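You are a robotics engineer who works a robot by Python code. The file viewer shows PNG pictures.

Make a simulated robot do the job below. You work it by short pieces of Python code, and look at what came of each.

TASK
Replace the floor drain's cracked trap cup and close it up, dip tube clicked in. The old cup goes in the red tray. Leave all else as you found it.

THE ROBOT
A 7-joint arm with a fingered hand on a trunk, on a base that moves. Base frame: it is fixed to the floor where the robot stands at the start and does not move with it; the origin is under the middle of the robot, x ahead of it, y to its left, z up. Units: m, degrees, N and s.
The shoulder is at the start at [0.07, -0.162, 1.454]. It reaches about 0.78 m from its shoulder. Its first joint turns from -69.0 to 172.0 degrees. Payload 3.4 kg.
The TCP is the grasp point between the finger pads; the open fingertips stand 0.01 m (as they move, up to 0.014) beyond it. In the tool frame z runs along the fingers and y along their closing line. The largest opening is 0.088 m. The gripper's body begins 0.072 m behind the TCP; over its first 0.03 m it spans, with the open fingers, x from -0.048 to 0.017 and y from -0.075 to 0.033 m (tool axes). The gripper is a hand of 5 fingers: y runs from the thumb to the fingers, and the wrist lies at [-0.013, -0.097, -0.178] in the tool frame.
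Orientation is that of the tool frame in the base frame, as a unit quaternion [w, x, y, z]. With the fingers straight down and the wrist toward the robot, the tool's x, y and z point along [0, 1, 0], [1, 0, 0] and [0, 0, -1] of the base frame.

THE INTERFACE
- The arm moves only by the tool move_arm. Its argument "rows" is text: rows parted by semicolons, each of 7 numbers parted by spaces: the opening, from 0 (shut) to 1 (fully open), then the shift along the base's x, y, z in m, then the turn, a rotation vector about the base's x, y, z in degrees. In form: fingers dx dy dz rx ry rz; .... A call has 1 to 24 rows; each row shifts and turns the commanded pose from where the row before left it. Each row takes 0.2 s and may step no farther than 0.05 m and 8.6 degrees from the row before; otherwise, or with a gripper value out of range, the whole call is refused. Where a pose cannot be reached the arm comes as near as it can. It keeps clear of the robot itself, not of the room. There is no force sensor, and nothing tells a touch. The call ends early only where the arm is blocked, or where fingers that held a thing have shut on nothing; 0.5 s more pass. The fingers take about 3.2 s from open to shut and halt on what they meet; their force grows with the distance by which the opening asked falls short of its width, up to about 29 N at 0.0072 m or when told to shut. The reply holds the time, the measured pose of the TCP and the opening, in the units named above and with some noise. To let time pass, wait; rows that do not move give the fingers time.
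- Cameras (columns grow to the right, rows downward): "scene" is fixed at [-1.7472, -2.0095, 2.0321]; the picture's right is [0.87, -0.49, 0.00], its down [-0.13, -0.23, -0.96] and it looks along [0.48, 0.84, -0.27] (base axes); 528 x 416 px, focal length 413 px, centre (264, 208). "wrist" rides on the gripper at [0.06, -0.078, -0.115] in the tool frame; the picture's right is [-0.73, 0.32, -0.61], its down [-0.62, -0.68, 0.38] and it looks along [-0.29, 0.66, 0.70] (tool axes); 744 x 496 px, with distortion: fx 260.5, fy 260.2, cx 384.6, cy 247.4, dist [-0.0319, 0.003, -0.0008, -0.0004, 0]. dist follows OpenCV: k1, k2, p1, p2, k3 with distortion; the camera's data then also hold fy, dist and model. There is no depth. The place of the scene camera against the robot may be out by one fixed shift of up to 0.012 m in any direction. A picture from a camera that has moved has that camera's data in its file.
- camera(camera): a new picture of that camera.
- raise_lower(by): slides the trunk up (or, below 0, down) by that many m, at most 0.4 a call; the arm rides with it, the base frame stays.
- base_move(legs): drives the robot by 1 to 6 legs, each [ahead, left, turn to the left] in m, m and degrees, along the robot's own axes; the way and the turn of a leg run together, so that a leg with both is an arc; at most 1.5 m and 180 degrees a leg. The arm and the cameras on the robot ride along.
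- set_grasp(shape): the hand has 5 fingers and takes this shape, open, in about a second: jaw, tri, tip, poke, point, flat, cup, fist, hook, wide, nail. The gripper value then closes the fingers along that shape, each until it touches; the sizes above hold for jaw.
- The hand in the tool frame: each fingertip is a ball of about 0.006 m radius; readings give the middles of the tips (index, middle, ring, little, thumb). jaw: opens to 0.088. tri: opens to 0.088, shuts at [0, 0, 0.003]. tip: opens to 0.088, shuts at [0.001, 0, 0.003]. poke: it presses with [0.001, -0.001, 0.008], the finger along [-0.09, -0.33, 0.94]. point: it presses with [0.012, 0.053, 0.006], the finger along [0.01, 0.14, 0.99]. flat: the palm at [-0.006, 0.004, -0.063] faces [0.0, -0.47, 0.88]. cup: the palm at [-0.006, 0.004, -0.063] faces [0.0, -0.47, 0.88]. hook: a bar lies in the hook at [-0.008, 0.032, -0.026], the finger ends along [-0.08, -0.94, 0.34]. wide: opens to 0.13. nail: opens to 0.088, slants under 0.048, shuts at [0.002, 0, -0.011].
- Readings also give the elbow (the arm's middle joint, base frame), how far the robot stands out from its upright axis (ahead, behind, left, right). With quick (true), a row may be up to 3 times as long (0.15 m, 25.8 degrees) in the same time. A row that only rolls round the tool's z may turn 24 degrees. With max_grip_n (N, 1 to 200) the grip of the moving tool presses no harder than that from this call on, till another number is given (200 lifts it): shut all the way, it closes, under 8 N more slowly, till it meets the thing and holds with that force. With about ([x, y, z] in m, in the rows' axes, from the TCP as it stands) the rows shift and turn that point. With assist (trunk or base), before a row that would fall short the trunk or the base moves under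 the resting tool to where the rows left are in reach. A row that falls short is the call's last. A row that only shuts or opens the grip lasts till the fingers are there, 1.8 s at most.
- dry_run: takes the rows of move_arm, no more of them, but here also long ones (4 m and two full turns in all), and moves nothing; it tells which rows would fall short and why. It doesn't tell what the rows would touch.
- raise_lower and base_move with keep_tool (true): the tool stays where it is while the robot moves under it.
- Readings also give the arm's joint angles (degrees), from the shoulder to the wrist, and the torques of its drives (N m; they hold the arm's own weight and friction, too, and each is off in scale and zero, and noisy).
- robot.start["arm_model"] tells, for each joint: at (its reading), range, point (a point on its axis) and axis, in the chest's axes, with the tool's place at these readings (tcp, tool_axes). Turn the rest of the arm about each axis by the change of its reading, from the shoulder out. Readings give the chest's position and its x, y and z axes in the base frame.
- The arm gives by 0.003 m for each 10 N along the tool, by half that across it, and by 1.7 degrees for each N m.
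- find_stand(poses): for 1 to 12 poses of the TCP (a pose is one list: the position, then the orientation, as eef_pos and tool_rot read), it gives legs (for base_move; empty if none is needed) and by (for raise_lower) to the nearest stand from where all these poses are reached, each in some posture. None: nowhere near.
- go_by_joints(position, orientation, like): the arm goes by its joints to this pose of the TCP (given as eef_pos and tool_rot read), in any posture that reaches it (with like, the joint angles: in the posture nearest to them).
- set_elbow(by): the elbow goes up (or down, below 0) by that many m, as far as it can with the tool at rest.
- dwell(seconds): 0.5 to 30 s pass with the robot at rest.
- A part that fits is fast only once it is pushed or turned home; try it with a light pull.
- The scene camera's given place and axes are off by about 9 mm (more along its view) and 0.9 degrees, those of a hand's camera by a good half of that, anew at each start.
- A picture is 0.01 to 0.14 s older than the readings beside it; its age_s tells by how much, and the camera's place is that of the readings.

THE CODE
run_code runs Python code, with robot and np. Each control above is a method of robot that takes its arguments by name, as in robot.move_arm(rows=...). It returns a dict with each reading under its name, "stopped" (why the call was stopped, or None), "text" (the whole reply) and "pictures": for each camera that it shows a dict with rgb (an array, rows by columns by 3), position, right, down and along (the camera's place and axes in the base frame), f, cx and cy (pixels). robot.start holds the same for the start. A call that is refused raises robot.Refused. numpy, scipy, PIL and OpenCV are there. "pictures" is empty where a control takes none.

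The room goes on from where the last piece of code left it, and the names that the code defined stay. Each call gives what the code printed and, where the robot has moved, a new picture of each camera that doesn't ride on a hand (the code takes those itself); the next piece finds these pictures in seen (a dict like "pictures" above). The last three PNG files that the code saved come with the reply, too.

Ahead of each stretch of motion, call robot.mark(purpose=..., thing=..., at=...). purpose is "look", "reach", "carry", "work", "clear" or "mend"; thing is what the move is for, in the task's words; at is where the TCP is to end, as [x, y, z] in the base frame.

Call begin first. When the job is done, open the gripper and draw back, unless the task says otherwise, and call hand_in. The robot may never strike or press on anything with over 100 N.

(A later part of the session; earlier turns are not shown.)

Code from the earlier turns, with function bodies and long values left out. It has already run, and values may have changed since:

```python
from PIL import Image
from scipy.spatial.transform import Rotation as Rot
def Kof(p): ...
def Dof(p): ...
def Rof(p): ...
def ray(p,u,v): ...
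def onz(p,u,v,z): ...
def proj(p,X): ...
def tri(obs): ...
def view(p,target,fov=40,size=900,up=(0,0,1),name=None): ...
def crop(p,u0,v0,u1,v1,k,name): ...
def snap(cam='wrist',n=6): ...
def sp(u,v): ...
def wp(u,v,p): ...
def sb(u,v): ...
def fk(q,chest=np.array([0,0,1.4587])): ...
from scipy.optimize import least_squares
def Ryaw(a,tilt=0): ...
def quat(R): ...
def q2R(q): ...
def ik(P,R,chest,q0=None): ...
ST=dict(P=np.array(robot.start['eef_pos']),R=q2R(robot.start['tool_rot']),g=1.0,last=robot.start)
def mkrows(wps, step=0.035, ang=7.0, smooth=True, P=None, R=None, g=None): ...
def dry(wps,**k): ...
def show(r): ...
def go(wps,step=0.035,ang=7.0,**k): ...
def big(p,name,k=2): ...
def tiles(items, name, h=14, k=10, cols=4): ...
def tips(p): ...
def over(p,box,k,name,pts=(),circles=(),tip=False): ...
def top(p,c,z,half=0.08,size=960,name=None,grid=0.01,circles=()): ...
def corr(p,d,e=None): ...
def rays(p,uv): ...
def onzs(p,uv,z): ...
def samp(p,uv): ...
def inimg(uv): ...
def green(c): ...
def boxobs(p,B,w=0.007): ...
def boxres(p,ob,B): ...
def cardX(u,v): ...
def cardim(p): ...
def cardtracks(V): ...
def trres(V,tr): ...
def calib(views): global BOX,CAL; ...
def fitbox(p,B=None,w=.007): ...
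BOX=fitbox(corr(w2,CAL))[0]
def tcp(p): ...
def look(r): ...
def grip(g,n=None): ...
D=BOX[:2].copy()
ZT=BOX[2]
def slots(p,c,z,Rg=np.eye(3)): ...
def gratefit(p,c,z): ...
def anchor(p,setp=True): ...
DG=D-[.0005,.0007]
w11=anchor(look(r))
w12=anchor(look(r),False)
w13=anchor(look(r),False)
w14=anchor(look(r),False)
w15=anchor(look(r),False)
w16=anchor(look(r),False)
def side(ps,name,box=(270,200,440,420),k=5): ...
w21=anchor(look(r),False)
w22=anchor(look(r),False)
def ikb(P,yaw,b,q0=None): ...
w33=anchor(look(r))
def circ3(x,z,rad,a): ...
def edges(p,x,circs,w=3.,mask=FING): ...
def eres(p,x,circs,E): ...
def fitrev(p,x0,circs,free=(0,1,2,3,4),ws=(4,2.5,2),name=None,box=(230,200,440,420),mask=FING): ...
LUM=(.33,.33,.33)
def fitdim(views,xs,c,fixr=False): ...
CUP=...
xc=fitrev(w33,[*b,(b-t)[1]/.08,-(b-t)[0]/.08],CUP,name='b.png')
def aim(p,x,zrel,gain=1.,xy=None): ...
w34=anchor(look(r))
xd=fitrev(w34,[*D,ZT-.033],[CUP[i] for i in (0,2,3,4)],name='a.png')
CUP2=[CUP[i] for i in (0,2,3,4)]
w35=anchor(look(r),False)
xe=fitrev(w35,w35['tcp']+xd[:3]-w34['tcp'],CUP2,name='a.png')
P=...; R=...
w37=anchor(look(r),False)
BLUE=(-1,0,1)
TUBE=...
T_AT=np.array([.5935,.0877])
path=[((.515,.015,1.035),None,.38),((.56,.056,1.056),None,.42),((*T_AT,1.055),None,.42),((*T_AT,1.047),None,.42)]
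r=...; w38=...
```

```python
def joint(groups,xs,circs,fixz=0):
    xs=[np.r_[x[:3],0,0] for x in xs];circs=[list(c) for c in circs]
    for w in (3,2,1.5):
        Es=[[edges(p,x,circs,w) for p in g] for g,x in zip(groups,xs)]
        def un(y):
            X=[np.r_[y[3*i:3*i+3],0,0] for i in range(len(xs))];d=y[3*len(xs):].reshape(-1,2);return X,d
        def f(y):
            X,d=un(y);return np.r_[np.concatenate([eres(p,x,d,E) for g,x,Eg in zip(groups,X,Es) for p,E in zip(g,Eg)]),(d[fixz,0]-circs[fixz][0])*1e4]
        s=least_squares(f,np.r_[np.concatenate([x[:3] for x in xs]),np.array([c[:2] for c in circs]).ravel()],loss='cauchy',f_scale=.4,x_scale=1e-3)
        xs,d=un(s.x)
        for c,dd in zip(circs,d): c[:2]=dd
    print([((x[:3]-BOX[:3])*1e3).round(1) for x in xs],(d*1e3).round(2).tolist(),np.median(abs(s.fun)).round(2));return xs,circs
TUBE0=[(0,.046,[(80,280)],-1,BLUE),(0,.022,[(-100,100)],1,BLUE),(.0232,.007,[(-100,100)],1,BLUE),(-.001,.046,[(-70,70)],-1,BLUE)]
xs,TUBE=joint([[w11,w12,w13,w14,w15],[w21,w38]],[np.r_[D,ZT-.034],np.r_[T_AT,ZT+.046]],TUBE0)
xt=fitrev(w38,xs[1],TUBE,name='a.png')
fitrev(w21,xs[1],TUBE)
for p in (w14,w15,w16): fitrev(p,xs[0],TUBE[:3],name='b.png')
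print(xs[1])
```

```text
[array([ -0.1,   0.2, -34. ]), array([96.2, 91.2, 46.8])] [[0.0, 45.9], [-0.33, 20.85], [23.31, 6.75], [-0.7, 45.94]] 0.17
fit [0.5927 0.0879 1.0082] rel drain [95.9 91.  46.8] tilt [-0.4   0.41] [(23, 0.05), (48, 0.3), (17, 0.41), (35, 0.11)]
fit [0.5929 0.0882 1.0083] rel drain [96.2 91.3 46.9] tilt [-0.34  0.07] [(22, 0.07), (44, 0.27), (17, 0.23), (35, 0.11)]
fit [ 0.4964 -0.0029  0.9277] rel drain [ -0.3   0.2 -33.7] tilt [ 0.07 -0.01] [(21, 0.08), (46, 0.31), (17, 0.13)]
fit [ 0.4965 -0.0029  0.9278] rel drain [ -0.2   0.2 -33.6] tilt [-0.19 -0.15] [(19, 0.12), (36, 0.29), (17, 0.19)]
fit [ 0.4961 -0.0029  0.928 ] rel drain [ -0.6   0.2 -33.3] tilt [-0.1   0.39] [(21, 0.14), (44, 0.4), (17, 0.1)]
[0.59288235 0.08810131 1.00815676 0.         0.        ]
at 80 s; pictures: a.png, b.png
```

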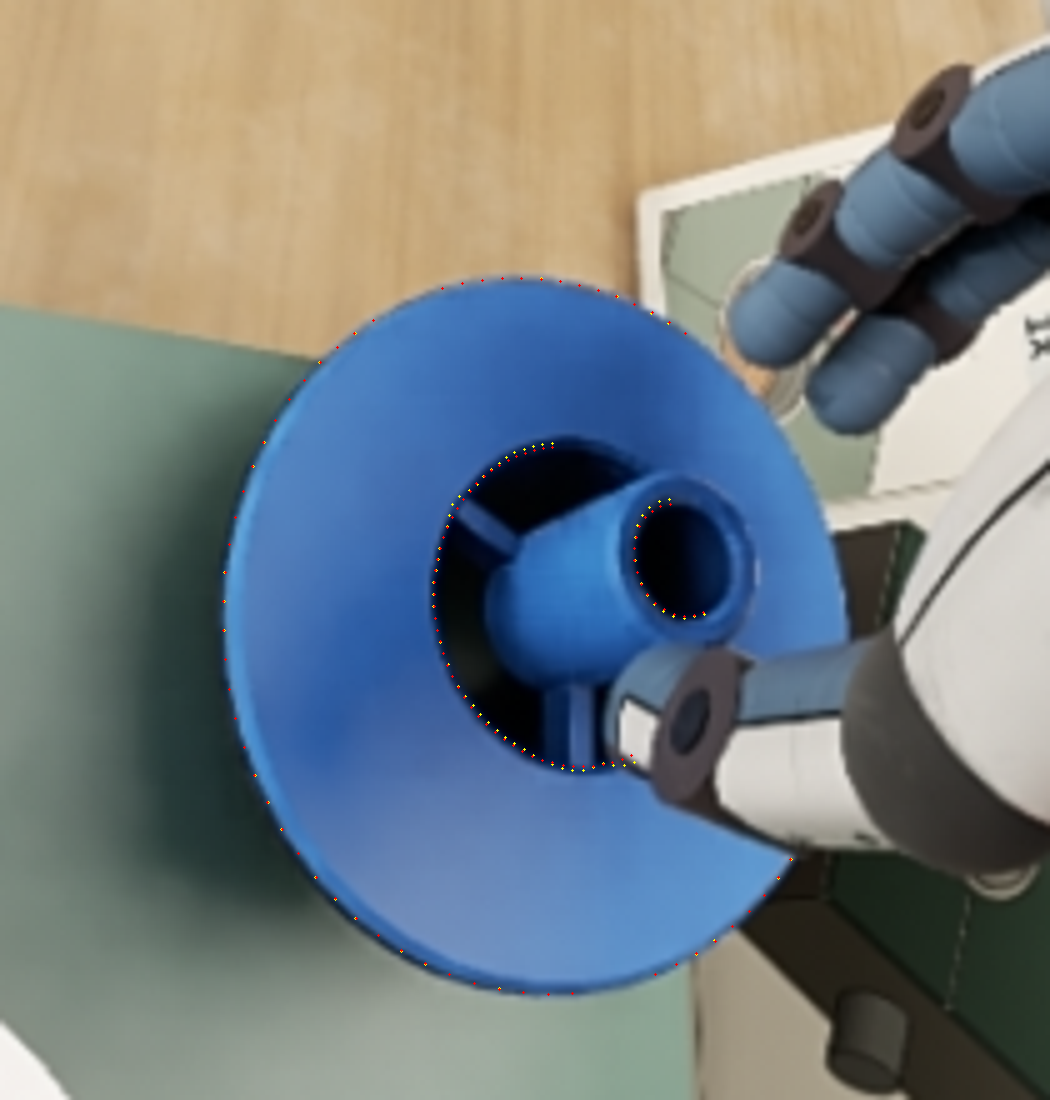

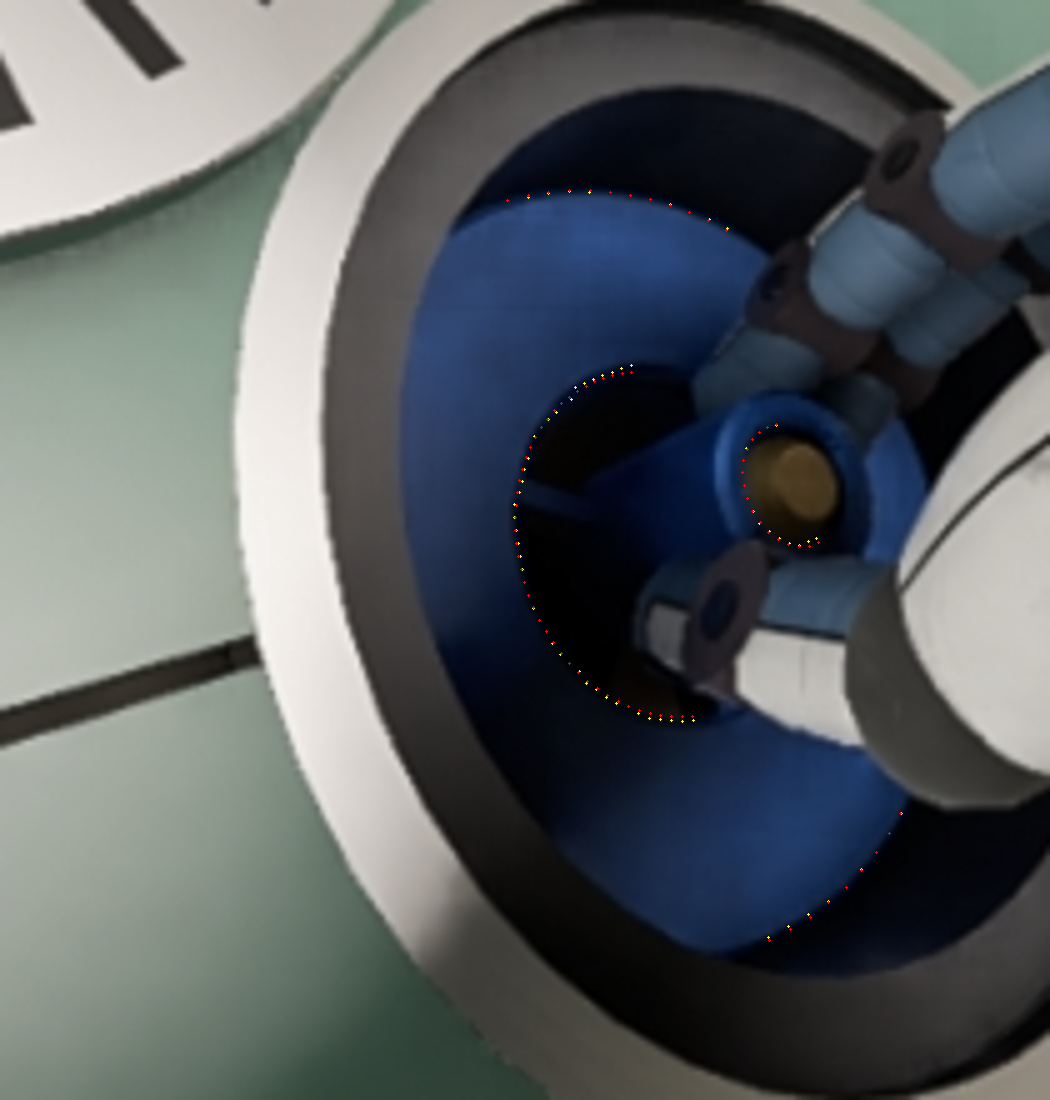

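```python
ST['P']=ST['P']+[.0003,.0012,0]
TG=np.array([.5927,.0879])
r=go([((*TG,1.0235),None,.38)],step=.008)
r=grip(0,15)
w39=anchor(look(r),False)
x39=fitrev(w39,xs[1],TUBE)
robot.mark(purpose='carry',thing='dip tube',at=[*DG,.943])
r=go([((*TG,1.036),None,None),((TG[0]-.012,TG[1]-.012,1.044),None,None),((DG[0]+.006,DG[1]+.006,1.042),None,None)],step=.016)
r=go([((*DG,1.034),None,None),((*DG,1.0),None,None)],step=.009)
w40=anchor(look(r))
x40=fitrev(w40,w40['tcp']+x39[:3]-w39['tcp'],TUBE,name='a.png')
side([w39,w40],'b.png')
```

```text
t 80.5 stop None pos [0.593, 0.0892, 1.0249] err mm [0.3 1.3 1.4] rot err [-0.   0.4 -0.1] gap 0.0337 
 q [31.8, 10.1, -61.1, 87.7, 22.9, -59.5, 16.4] tau [8.93, -2.48, 2.77, 4.11, -0.22, 0.48, 0.05]
t 82.5 stop None pos [0.5928, 0.089, 1.025] err mm [0.1 1.1 1.5] rot err [ 0.1  0.3 -0.1] gap 0.014 
 q [31.8, 10.2, -61.1, 87.8, 22.9, -59.5, 16.4] tau [8.78, -1.46, 2.89, 4.28, -0.18, 0.4, 0.04]
 tips [[0.0075, 0.0085, 0.0028], [-0.0085, 0.0111, 0.0026], [0.0018, -0.0167, 0.0012]]
tcp by cam [0.5932 0.0889 1.0237]
anchor n 35 res 0.09 shift [-0.5  0.2  0.1] yaw -0.12 tcp [0.5927 0.0891 1.0238] rel drain [96.  92.2 62.5] vs cmd [0.  1.2 0.3]
fit [0.5927 0.0868 1.0084] rel drain [96.  89.8 47.1] tilt [-0.62  1.06] [(22, 0.11), (47, 0.32), (16, 0.15), (35, 0.13)]
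t 84.9 stop None pos [0.5019, 0.0032, 1.0436] err mm [-0.3  1.   1.6] rot err [ 0.1  0.3 -0.1] gap 0.0131 
 q [18.0, 25.3, -61.7, 118.5, 14.1, -68.9, 24.1] tau [6.43, -0.31, 2.5, 4.3, -0.13, 0.38, 0.01]
t 86.4 stop None pos [0.4958, -0.0034, 1.0004] err mm [-0.4  0.4  0.4] rot err [ 0.1  0.3 -0.1] gap 0.0131 
 q [14.5, 25.9, -62.7, 112.4, 11.0, -60.7, 23.5] tau [5.0, 0.69, 2.34, 5.0, -0.21, 0.47, 0.04]
tcp by cam [ 0.4954 -0.0055  1.0003]
anchor n 60 res 0.21 shift [1.  0.6 0.5] yaw 0.05 tcp [ 0.4964 -0.0049  1.0007] rel drain [-0.3 -1.8 39.4] vs cmd [ 0.2 -1.1  0.7]
fit [ 0.4965 -0.0075  0.9851] rel drain [-0.2 -4.4 23.7] tilt [-0.37  1.05] [(22, 0.13), (48, 0.28), (17, 0.21), (35, 0.09)]
at 86 s; pictures: scene, a.png, b.png
```

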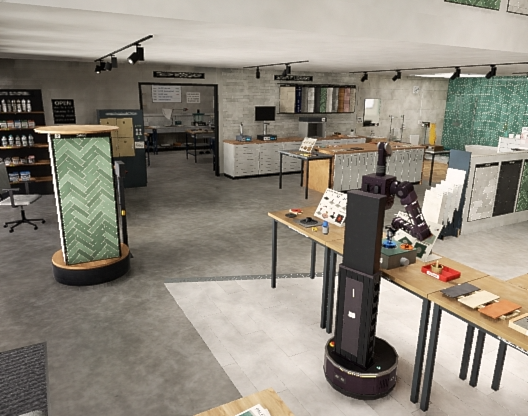

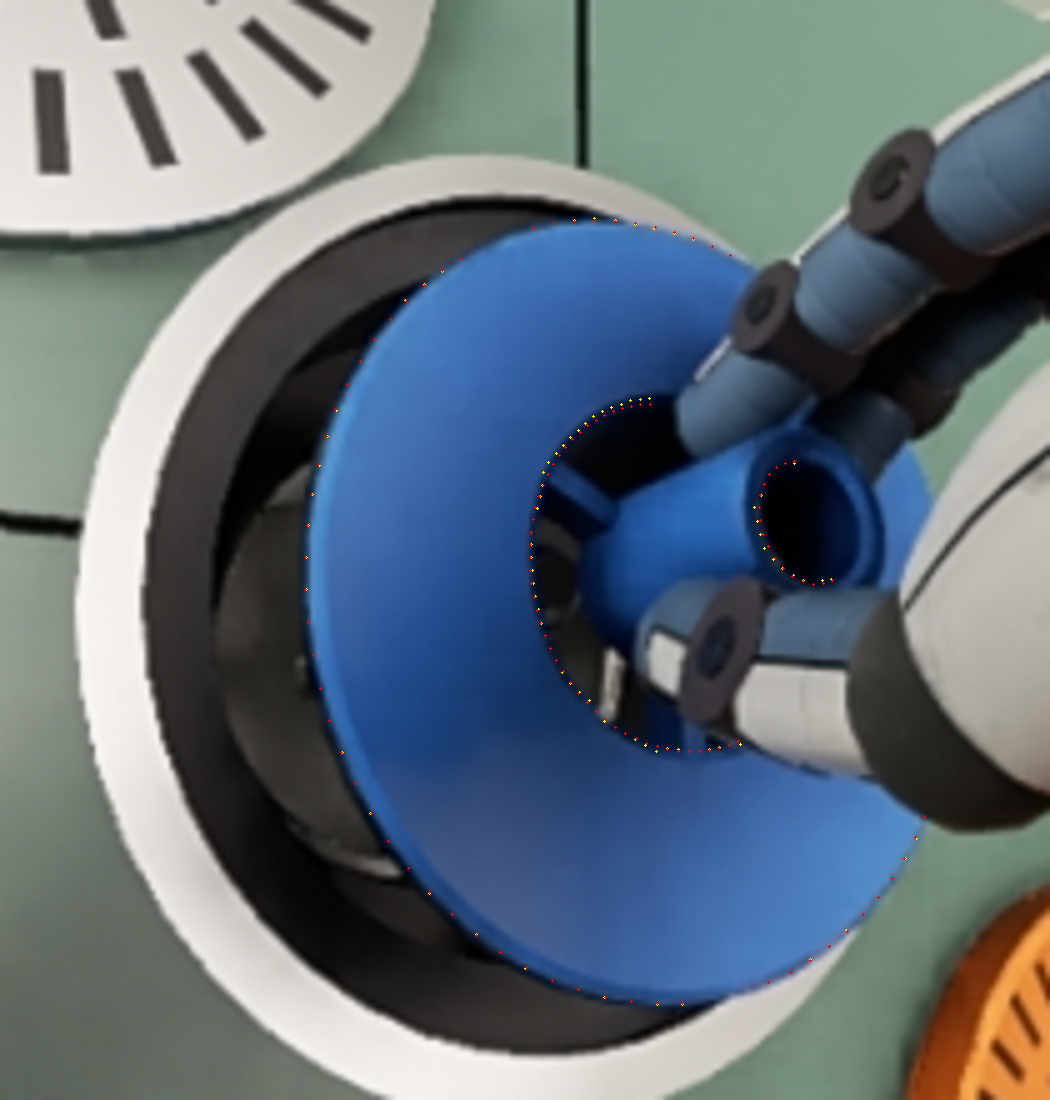

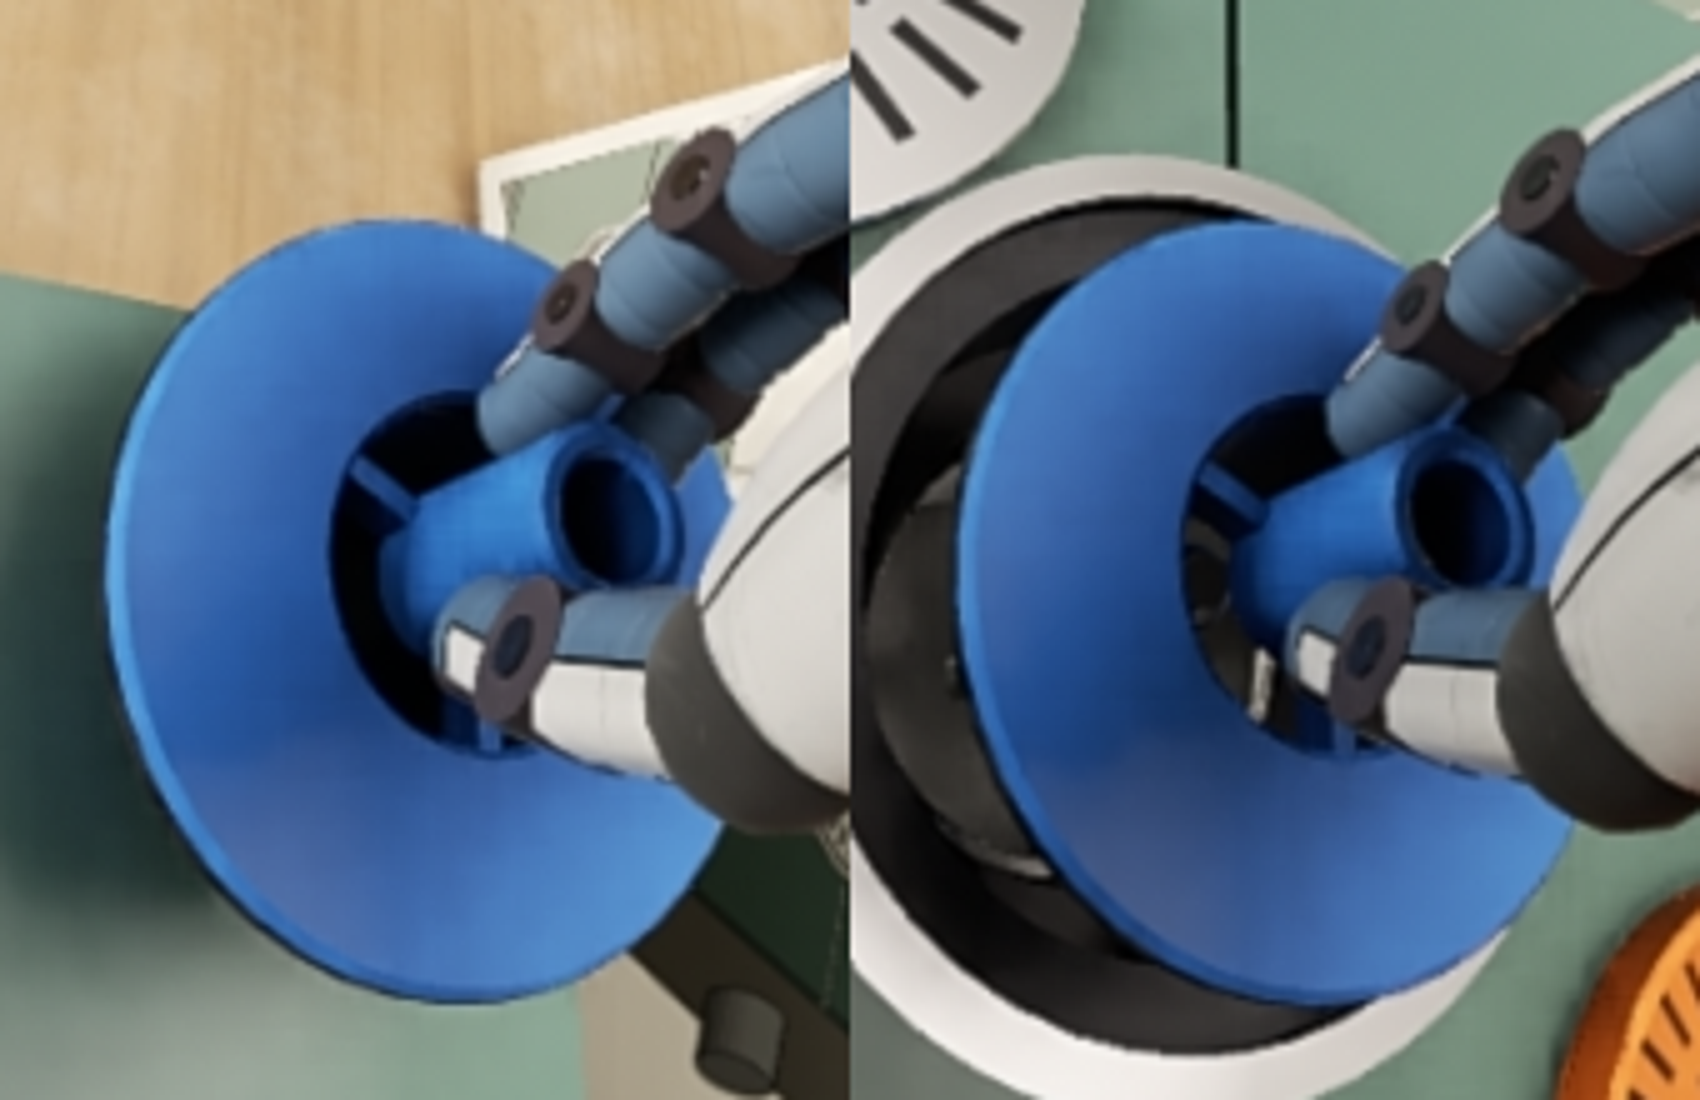

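```python
xx=x40.copy();xx[3:]-=np.radians([-.37,.3])
P,R=aim(w40,xx,.005,1,xy=D+[-.0002,.0003])
r=go([(P+[0,0,.010],R,None),(P,None,None)],step=.005)
w41=anchor(look(r))
x41=fitrev(w41,w41['tcp']+x40[:3]-w40['tcp'],TUBE,name='a.png')
```

```text
t 87.5 stop None pos [0.4962, 0.0024, 0.9812] err mm [ 0.   2.6 -0.8] rot err [ 0.2  0.2 -0.1] gap 0.0131 
 q [14.4, 24.6, -64.4, 107.7, 8.5, -56.8, 24.4] tau [4.99, 0.53, 2.27, 5.0, -0.25, 0.47, 0.07]
tcp by cam [0.4966 0.0011 0.9819]
anchor n 64 res 0.23 shift [-0.2 -0.1 -0.6] yaw -0.09 tcp [0.4964 0.001  0.9813] rel drain [-0.3  4.1 19.9] vs cmd [ 0.3  1.2 -0.7]
fit [ 0.4969 -0.0015  0.9657] rel drain [0.1 1.6 4.4] tilt [-0.2  -0.02] [(21, 0.09), (48, 0.31), (17, 0.27), (35, 0.07)]
at 88 s; pictures: scene, a.png
```

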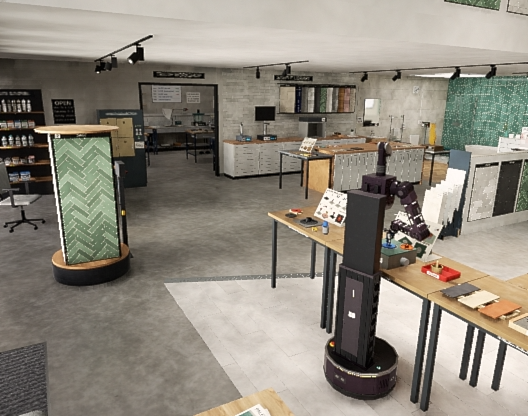

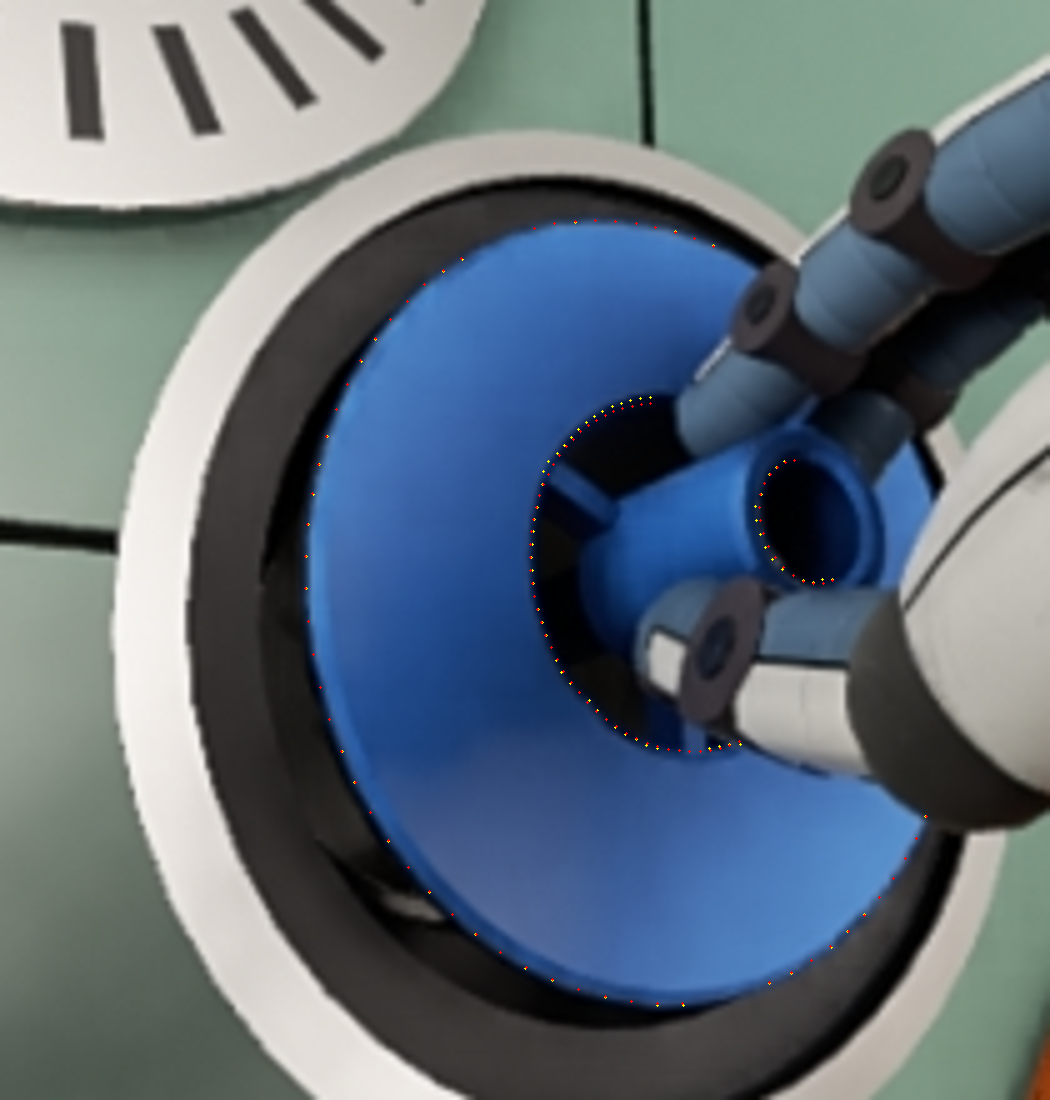

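```python
P,R=aim(w41,x41,-.009,0,xy=D+[-.0001,.0004])
r=go([(P+[0,0,.011],None,None),(P,None,None)],step=.0028)
w42=anchor(look(r),False)
x42=fitrev(w42,w42['tcp']+x41[:3]-w41['tcp'],TUBE[:3],name='a.png')
if x42[2]-ZT<-.0075 and np.degrees(np.hypot(*x42[3:]))<2:
    ST['P']=w42['tcp'].copy();P,R=aim(w42,x42,-.027,0,xy=D+[-.0002,.0003])
    r=go([(P,None,None)],step=.0045)
    w43=anchor(look(r),False)
    x43=fitrev(w43,w43['tcp']+x42[:3]-w42['tcp'],TUBE[:3],name='b.png')
```

```text
t 89.0 stop None pos [0.4969, 0.0004, 0.9682] err mm [0.7 0.6 0.3] rot err [ 0.2  0.2 -0.1] gap 0.0131 
 q [13.7, 24.4, -64.5, 105.2, 7.9, -54.1, 24.2] tau [5.85, 0.55, 2.28, 4.78, -0.2, 0.46, 0.05]
tcp by cam [ 0.4961 -0.0017  0.9668]
anchor n 63 res 0.33 shift [0.2 0.7 1.5] yaw -0.12 tcp [ 0.4963 -0.001   0.9682] rel drain [-0.4  2.1  6.9] vs cmd [ 0.1 -0.8  0.3]
fit [ 0.4962 -0.0032  0.9528] rel drain [-0.6 -0.2 -8.5] tilt [0.11 0.39] [(22, 0.18), (47, 0.28), (17, 0.21)]
t 90.4 stop None pos [0.4963, 0.0007, 0.9503] err mm [-0.4  1.3  0.5] rot err [ 0.2  0.2 -0.1] gap 0.0137 
 q [13.1, 23.4, -64.8, 100.8, 7.0, -50.6, 24.0] tau [5.08, -0.52, 2.3, 4.58, -0.3, 0.59, 0.03]
tcp by cam [0.4972 0.0003 0.9507]
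anchor n 56 res 0.35 shift [-0.7 -0.2 -0.5] yaw 0.05 tcp [0.4965 0.0001 0.9502] rel drain [ -0.3   3.2 -11.2] vs cmd [-0.2  0.7  0.4]
fit [ 0.497  -0.0023  0.9346] rel drain [  0.2   0.7 -26.8] tilt [-1.67 -0.11] [(20, 0.13), (48, 0.47), (17, 0.2)]
at 90 s; pictures: scene, a.png, b.png
```

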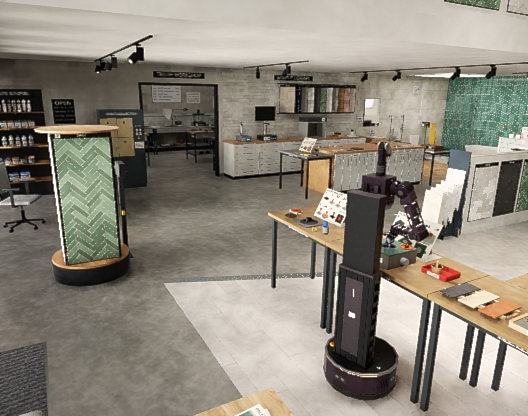

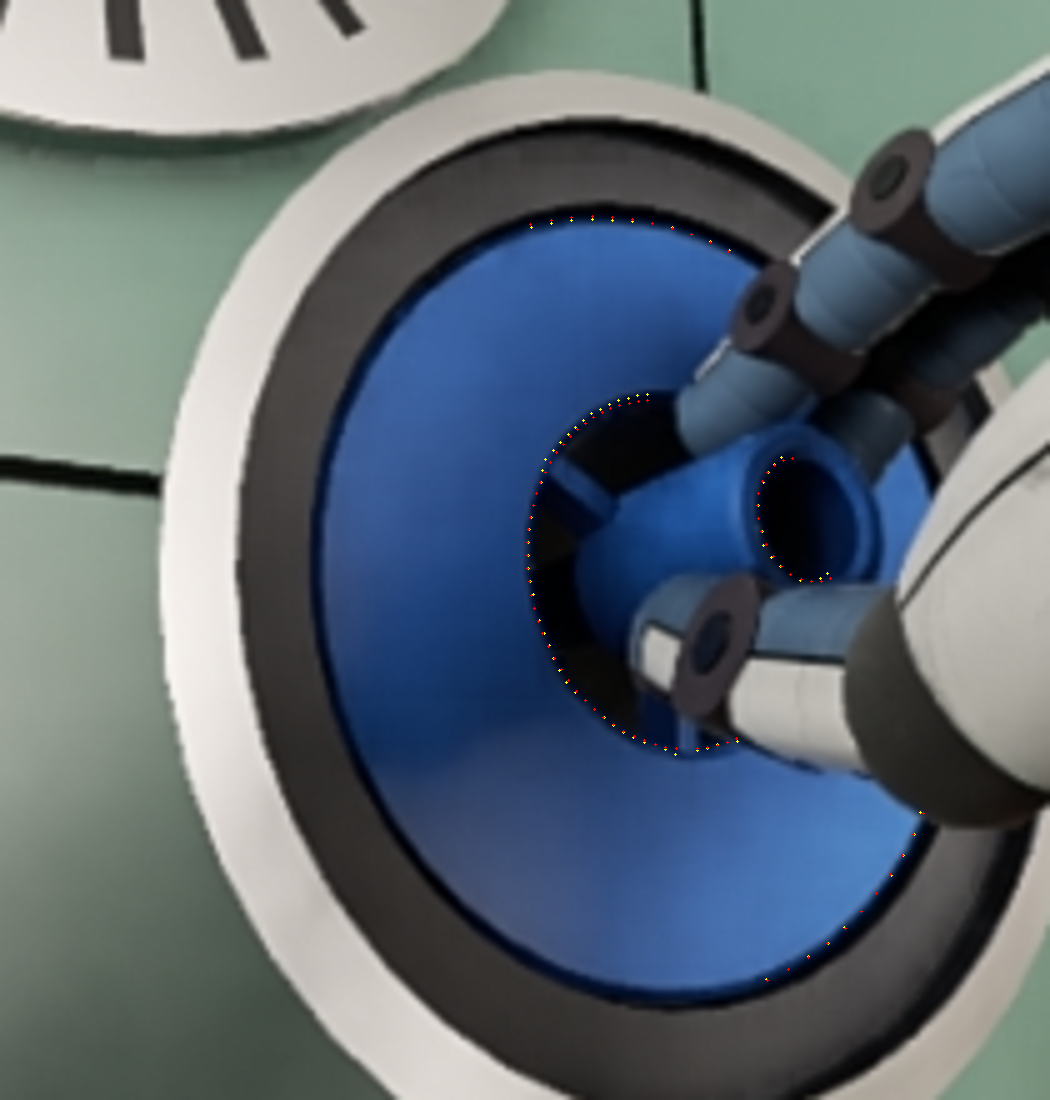

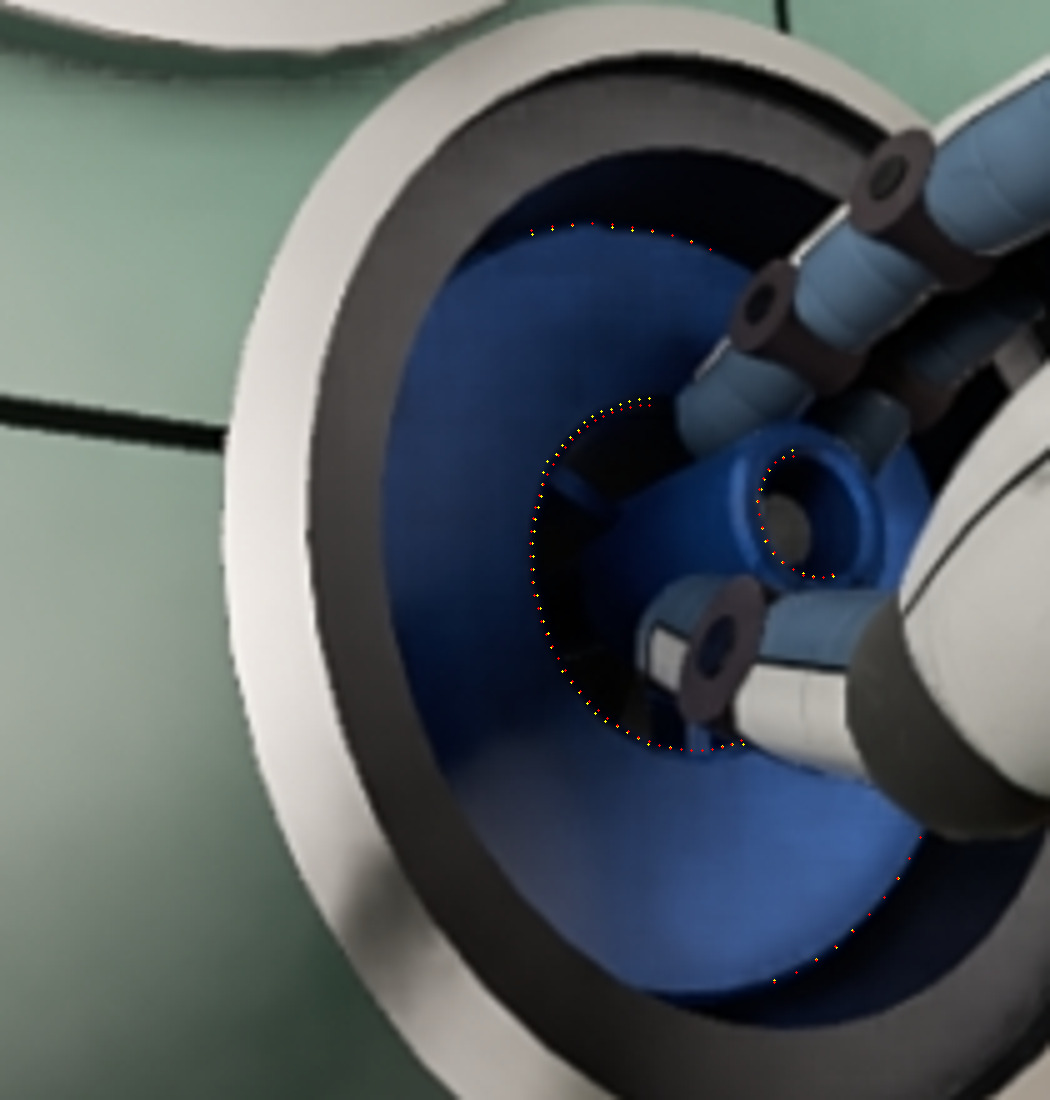

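```python
robot.mark(purpose='work',thing='dip tube',at=[*DG,.943])
P0=ST['P'].copy()
r=go([(P0+[-.0002,-.0004,-.0115],None,None)],step=.002,max_grip_n=22)
w44=anchor(look(r),False)
x44=fitrev(w44,w44['tcp']+x42[:3]-w42['tcp'],TUBE[:3],name='a.png')
side([w16,w44],'b.png');print(r['fingertips'])
```

```text
t 92.1 stop None pos [0.4941, 0.0013, 0.9429] err mm [-2.4  2.3  4.6] rot err [ 0.3  0.1 -0.1] gap 0.0112 
 q [12.7, 22.9, -64.8, 99.0, 6.6, -48.8, 23.9] tau [5.5, 1.75, 2.46, 2.0, -0.63, -0.16, -0.12]
tcp by cam [0.4922 0.001  0.9405]
anchor n 57 res 0.58 shift [ 1.6 -0.5  1.9] yaw -0.05 tcp [0.4938 0.0005 0.9425] rel drain [ -2.9   3.5 -18.9] vs cmd [-2.6  1.4  4.2]
fit [ 0.4958 -0.003   0.9282] rel drain [ -0.9   0.1 -33.1] tilt [-0.73  0.47] [(21, 0.25), (45, 0.33), (17, 0.33)]
[[0.0061, 0.0068, 0.003], [-0.0095, 0.0095, 0.0023], [-0.0207, -0.0043, -0.0556], [-0.031, -0.0047, -0.0592], [0.0002, -0.0156, 0.0025]]
at 92 s; pictures: scene, a.png, b.png
```

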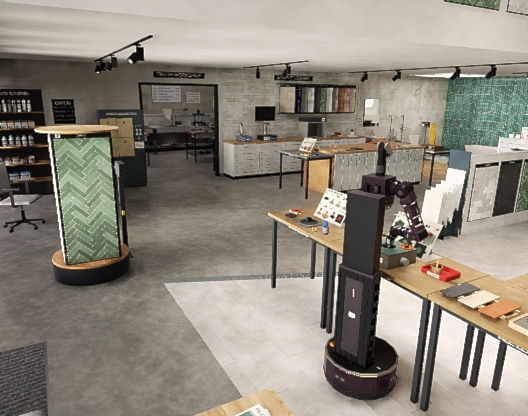

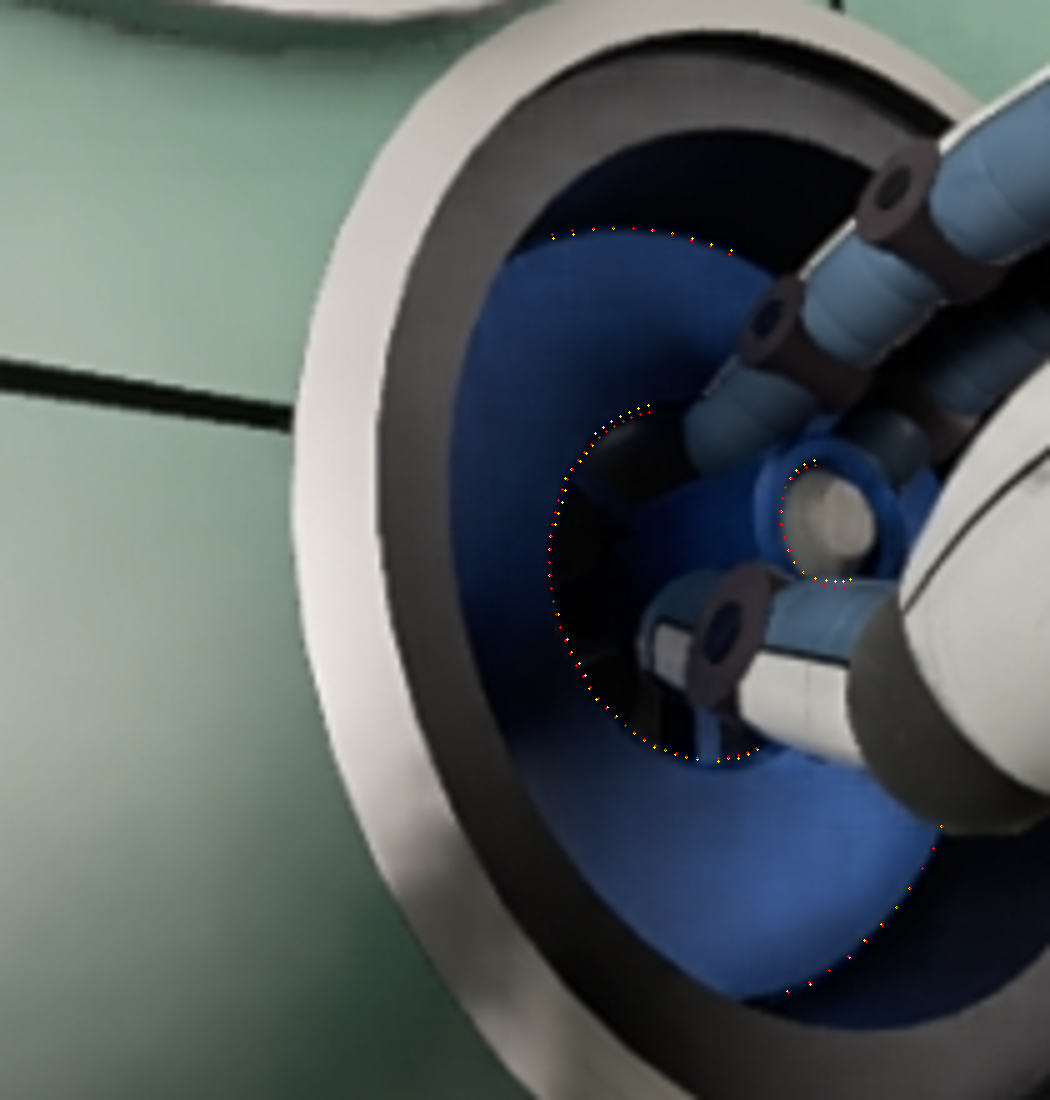

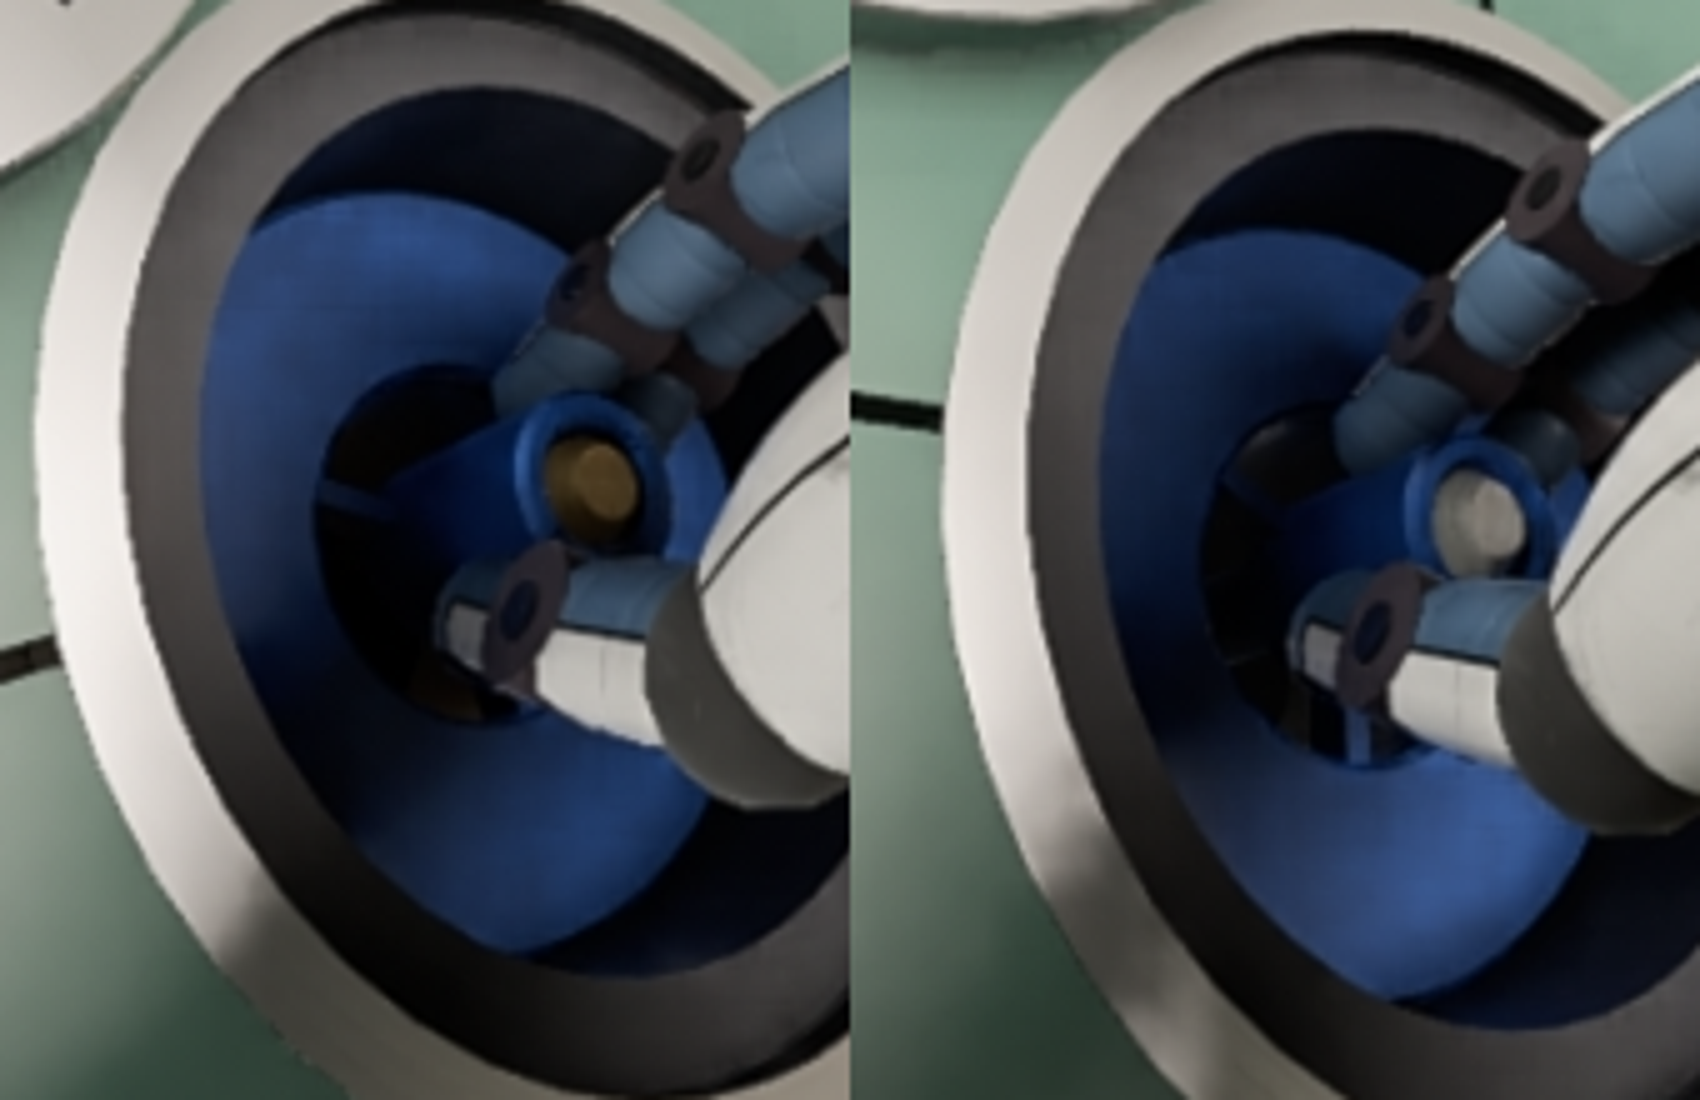

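```python
P1=ST['P'].copy()
r=go([(P1+[.0004,-.0002,-.002],None,None)],step=.001)
w45=anchor(look(r),False)
x45=fitrev(w45,x44[:3],TUBE[:3])
r=go([((P1[0]-.0005,P1[1],ZT-.0187),None,None)],step=.003,max_grip_n=15)
w46=anchor(look(r),False)
x46=fitrev(w46,x44[:3],TUBE[:3])
def hubs(ps,name):
    a=np.hstack([top(p,D,ZT-.0107,half=.016,size=320) for p in ps]);a=(255*(a/255.)**.7).astype(np.uint8);a[160,::4]=255;a[::4,160::320]=255;Image.fromarray(a).save(name)
hubs([w15,w16,w44,w45,w46],'a.png');side([w45,w46],'b.png')
```

```text
t 93.3 stop None pos [0.4931, 0.0022, 0.9413] err mm [-3.8  3.4  5. ] rot err [ 0.5  0.1 -0. ] gap 0.0113 
 q [12.6, 22.9, -64.8, 98.7, 6.6, -48.4, 23.9] tau [5.47, 3.1, 2.6, 0.43, -0.78, -0.62, -0.21]
tcp by cam [0.493  0.0016 0.9413]
anchor n 57 res 0.59 shift [-0.2 -0.7  0.6] yaw 0.08 tcp [0.4928 0.001  0.9418] rel drain [ -4.    4.1 -19.5] vs cmd [-4.1  2.1  5.6]
fit [ 0.4961 -0.0031  0.9281] rel drain [ -0.7   0.  -33.3] tilt [-0.72 -0.2 ] [(20, 0.17), (44, 0.32), (17, 0.23)]
t 94.2 stop None pos [0.4938, 0.0017, 0.9434] err mm [-2.2  2.7  0.7] rot err [ 0.1  0.3 -0.1] gap 0.0105 
 q [12.5, 23.0, -64.7, 99.5, 6.4, -49.3, 24.0] tau [5.91, 1.23, 3.14, 4.4, -0.57, 0.29, -0.11]
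tcp by cam [0.4952 0.0011 0.9431]
anchor n 56 res 0.48 shift [-0.9 -1.1  0.1] yaw -0.02 tcp [0.4943 0.     0.9432] rel drain [ -2.4   3.1 -18.2] vs cmd [-1.7  1.   0.5]
fit [ 0.496  -0.003   0.9282] rel drain [ -0.8   0.1 -33.2] tilt [-0.67  0.09] [(21, 0.25), (40, 0.27), (17, 0.21)]
at 94 s; pictures: scene, a.png, b.png
```

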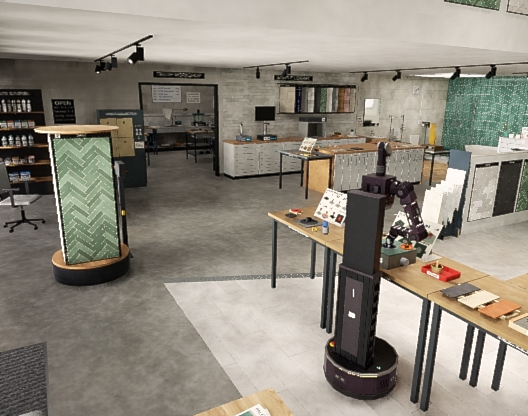

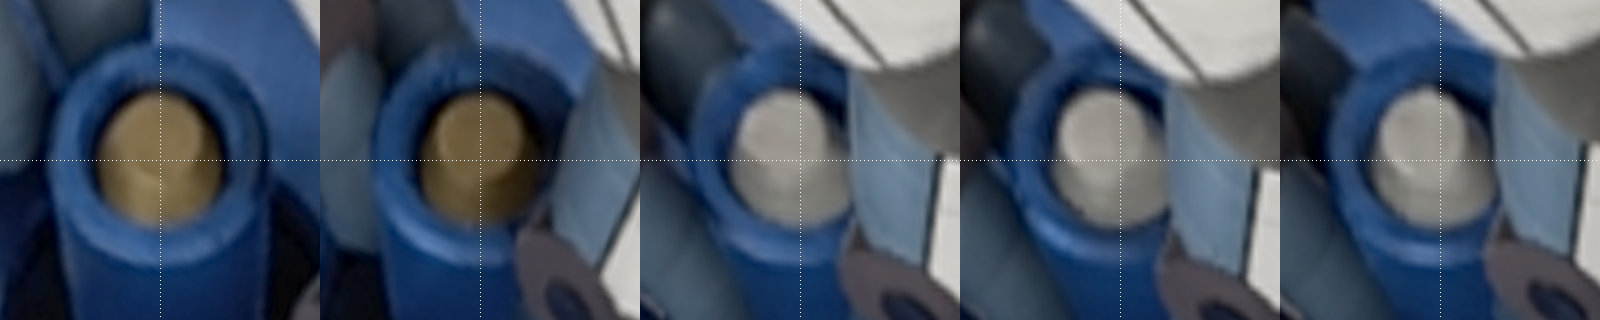

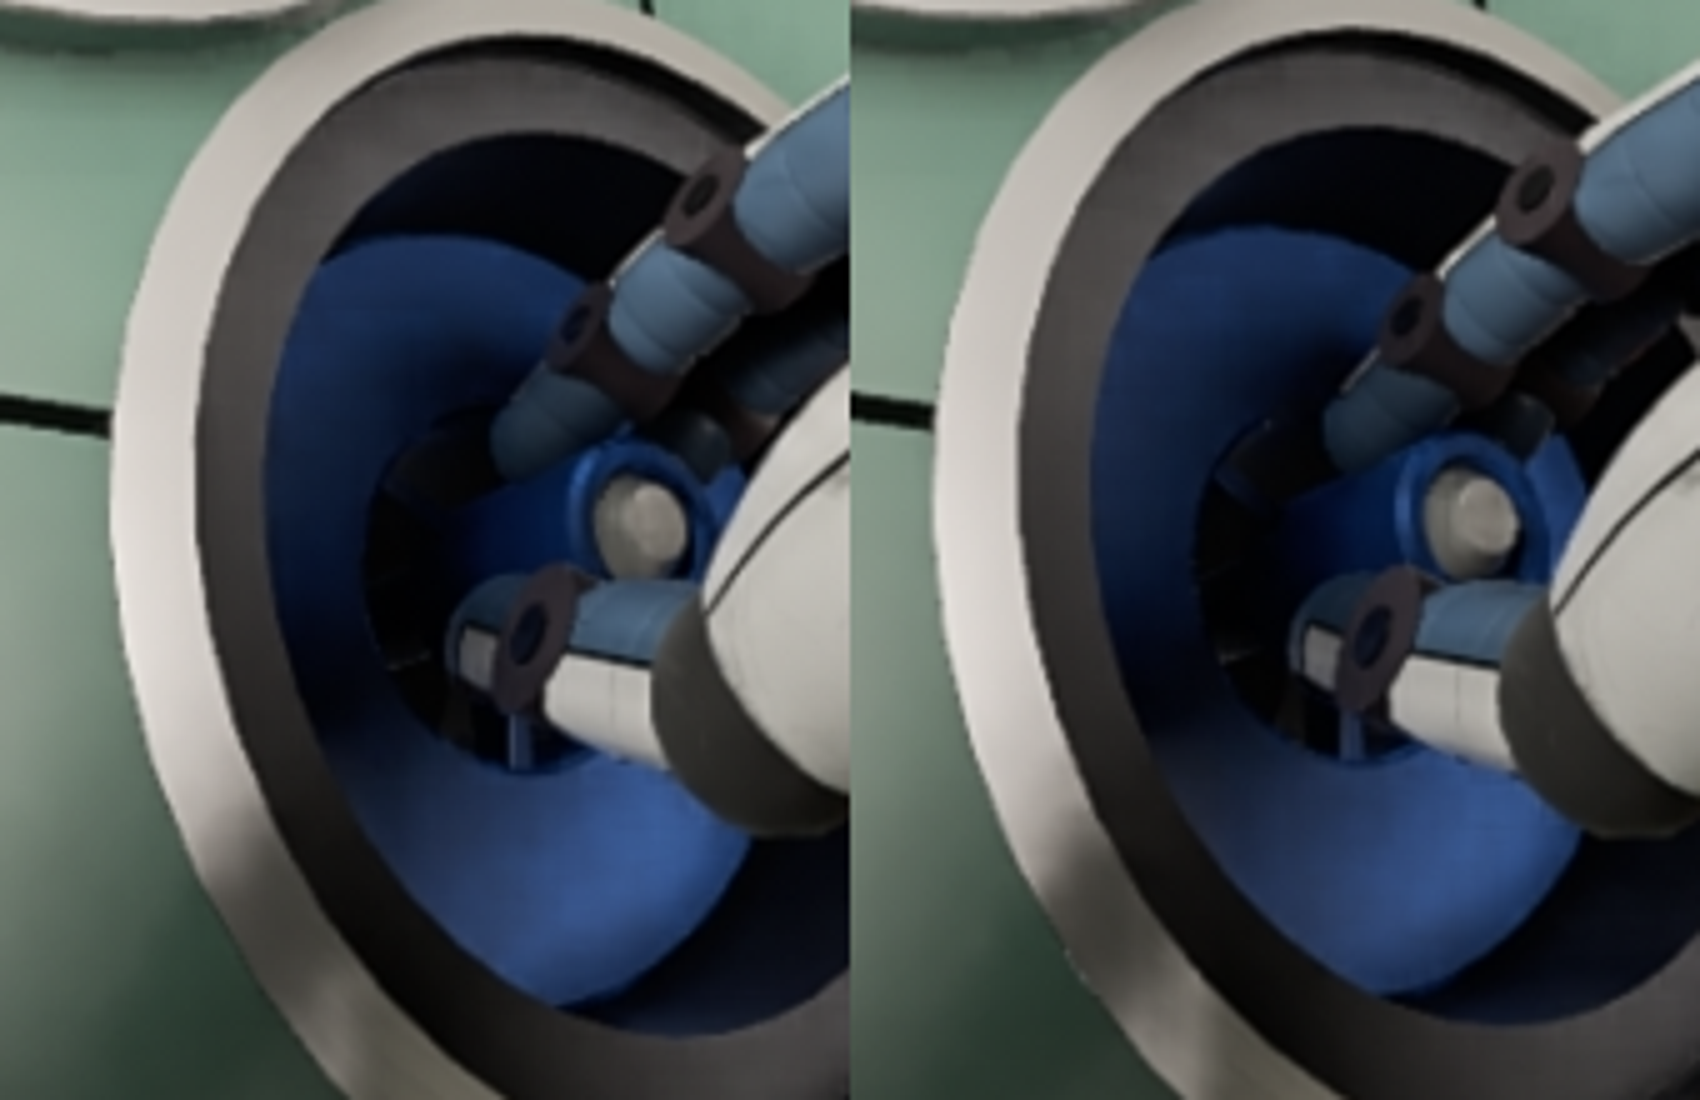

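```python
r=go([(ST['P']+[-.0007,.0004,.0023],None,None)],step=.0012)
w47=anchor(look(r),False)
x47=fitrev(w47,x44[:3],TUBE[:3])
hubs([w15,w45,w46,w47],'a.png');side([w46,w47],'b.png')
```

```text
t 95.1 stop None pos [0.4942, 0.0011, 0.945] err mm [-1.1  1.7  0. ] rot err [ 0.1  0.3 -0.3] gap 0.0097 
 q [12.5, 23.0, -64.7, 99.7, 6.4, -49.6, 24.0] tau [7.98, -0.23, 3.55, 6.02, -0.64, 0.94, -0.06]
tcp by cam [ 0.4947 -0.0007  0.9433]
anchor n 56 res 0.46 shift [-0.4  0.7  0.7] yaw -0.03 tcp [0.4944 0.0001 0.944 ] rel drain [ -2.4   3.2 -17.4] vs cmd [-0.9  0.6 -1. ]
fit [ 0.4962 -0.0029  0.9277] rel drain [ -0.5   0.2 -33.6] tilt [-0.65  0.17] [(21, 0.23), (39, 0.27), (17, 0.27)]
at 95 s; pictures: scene, a.png, b.png
```

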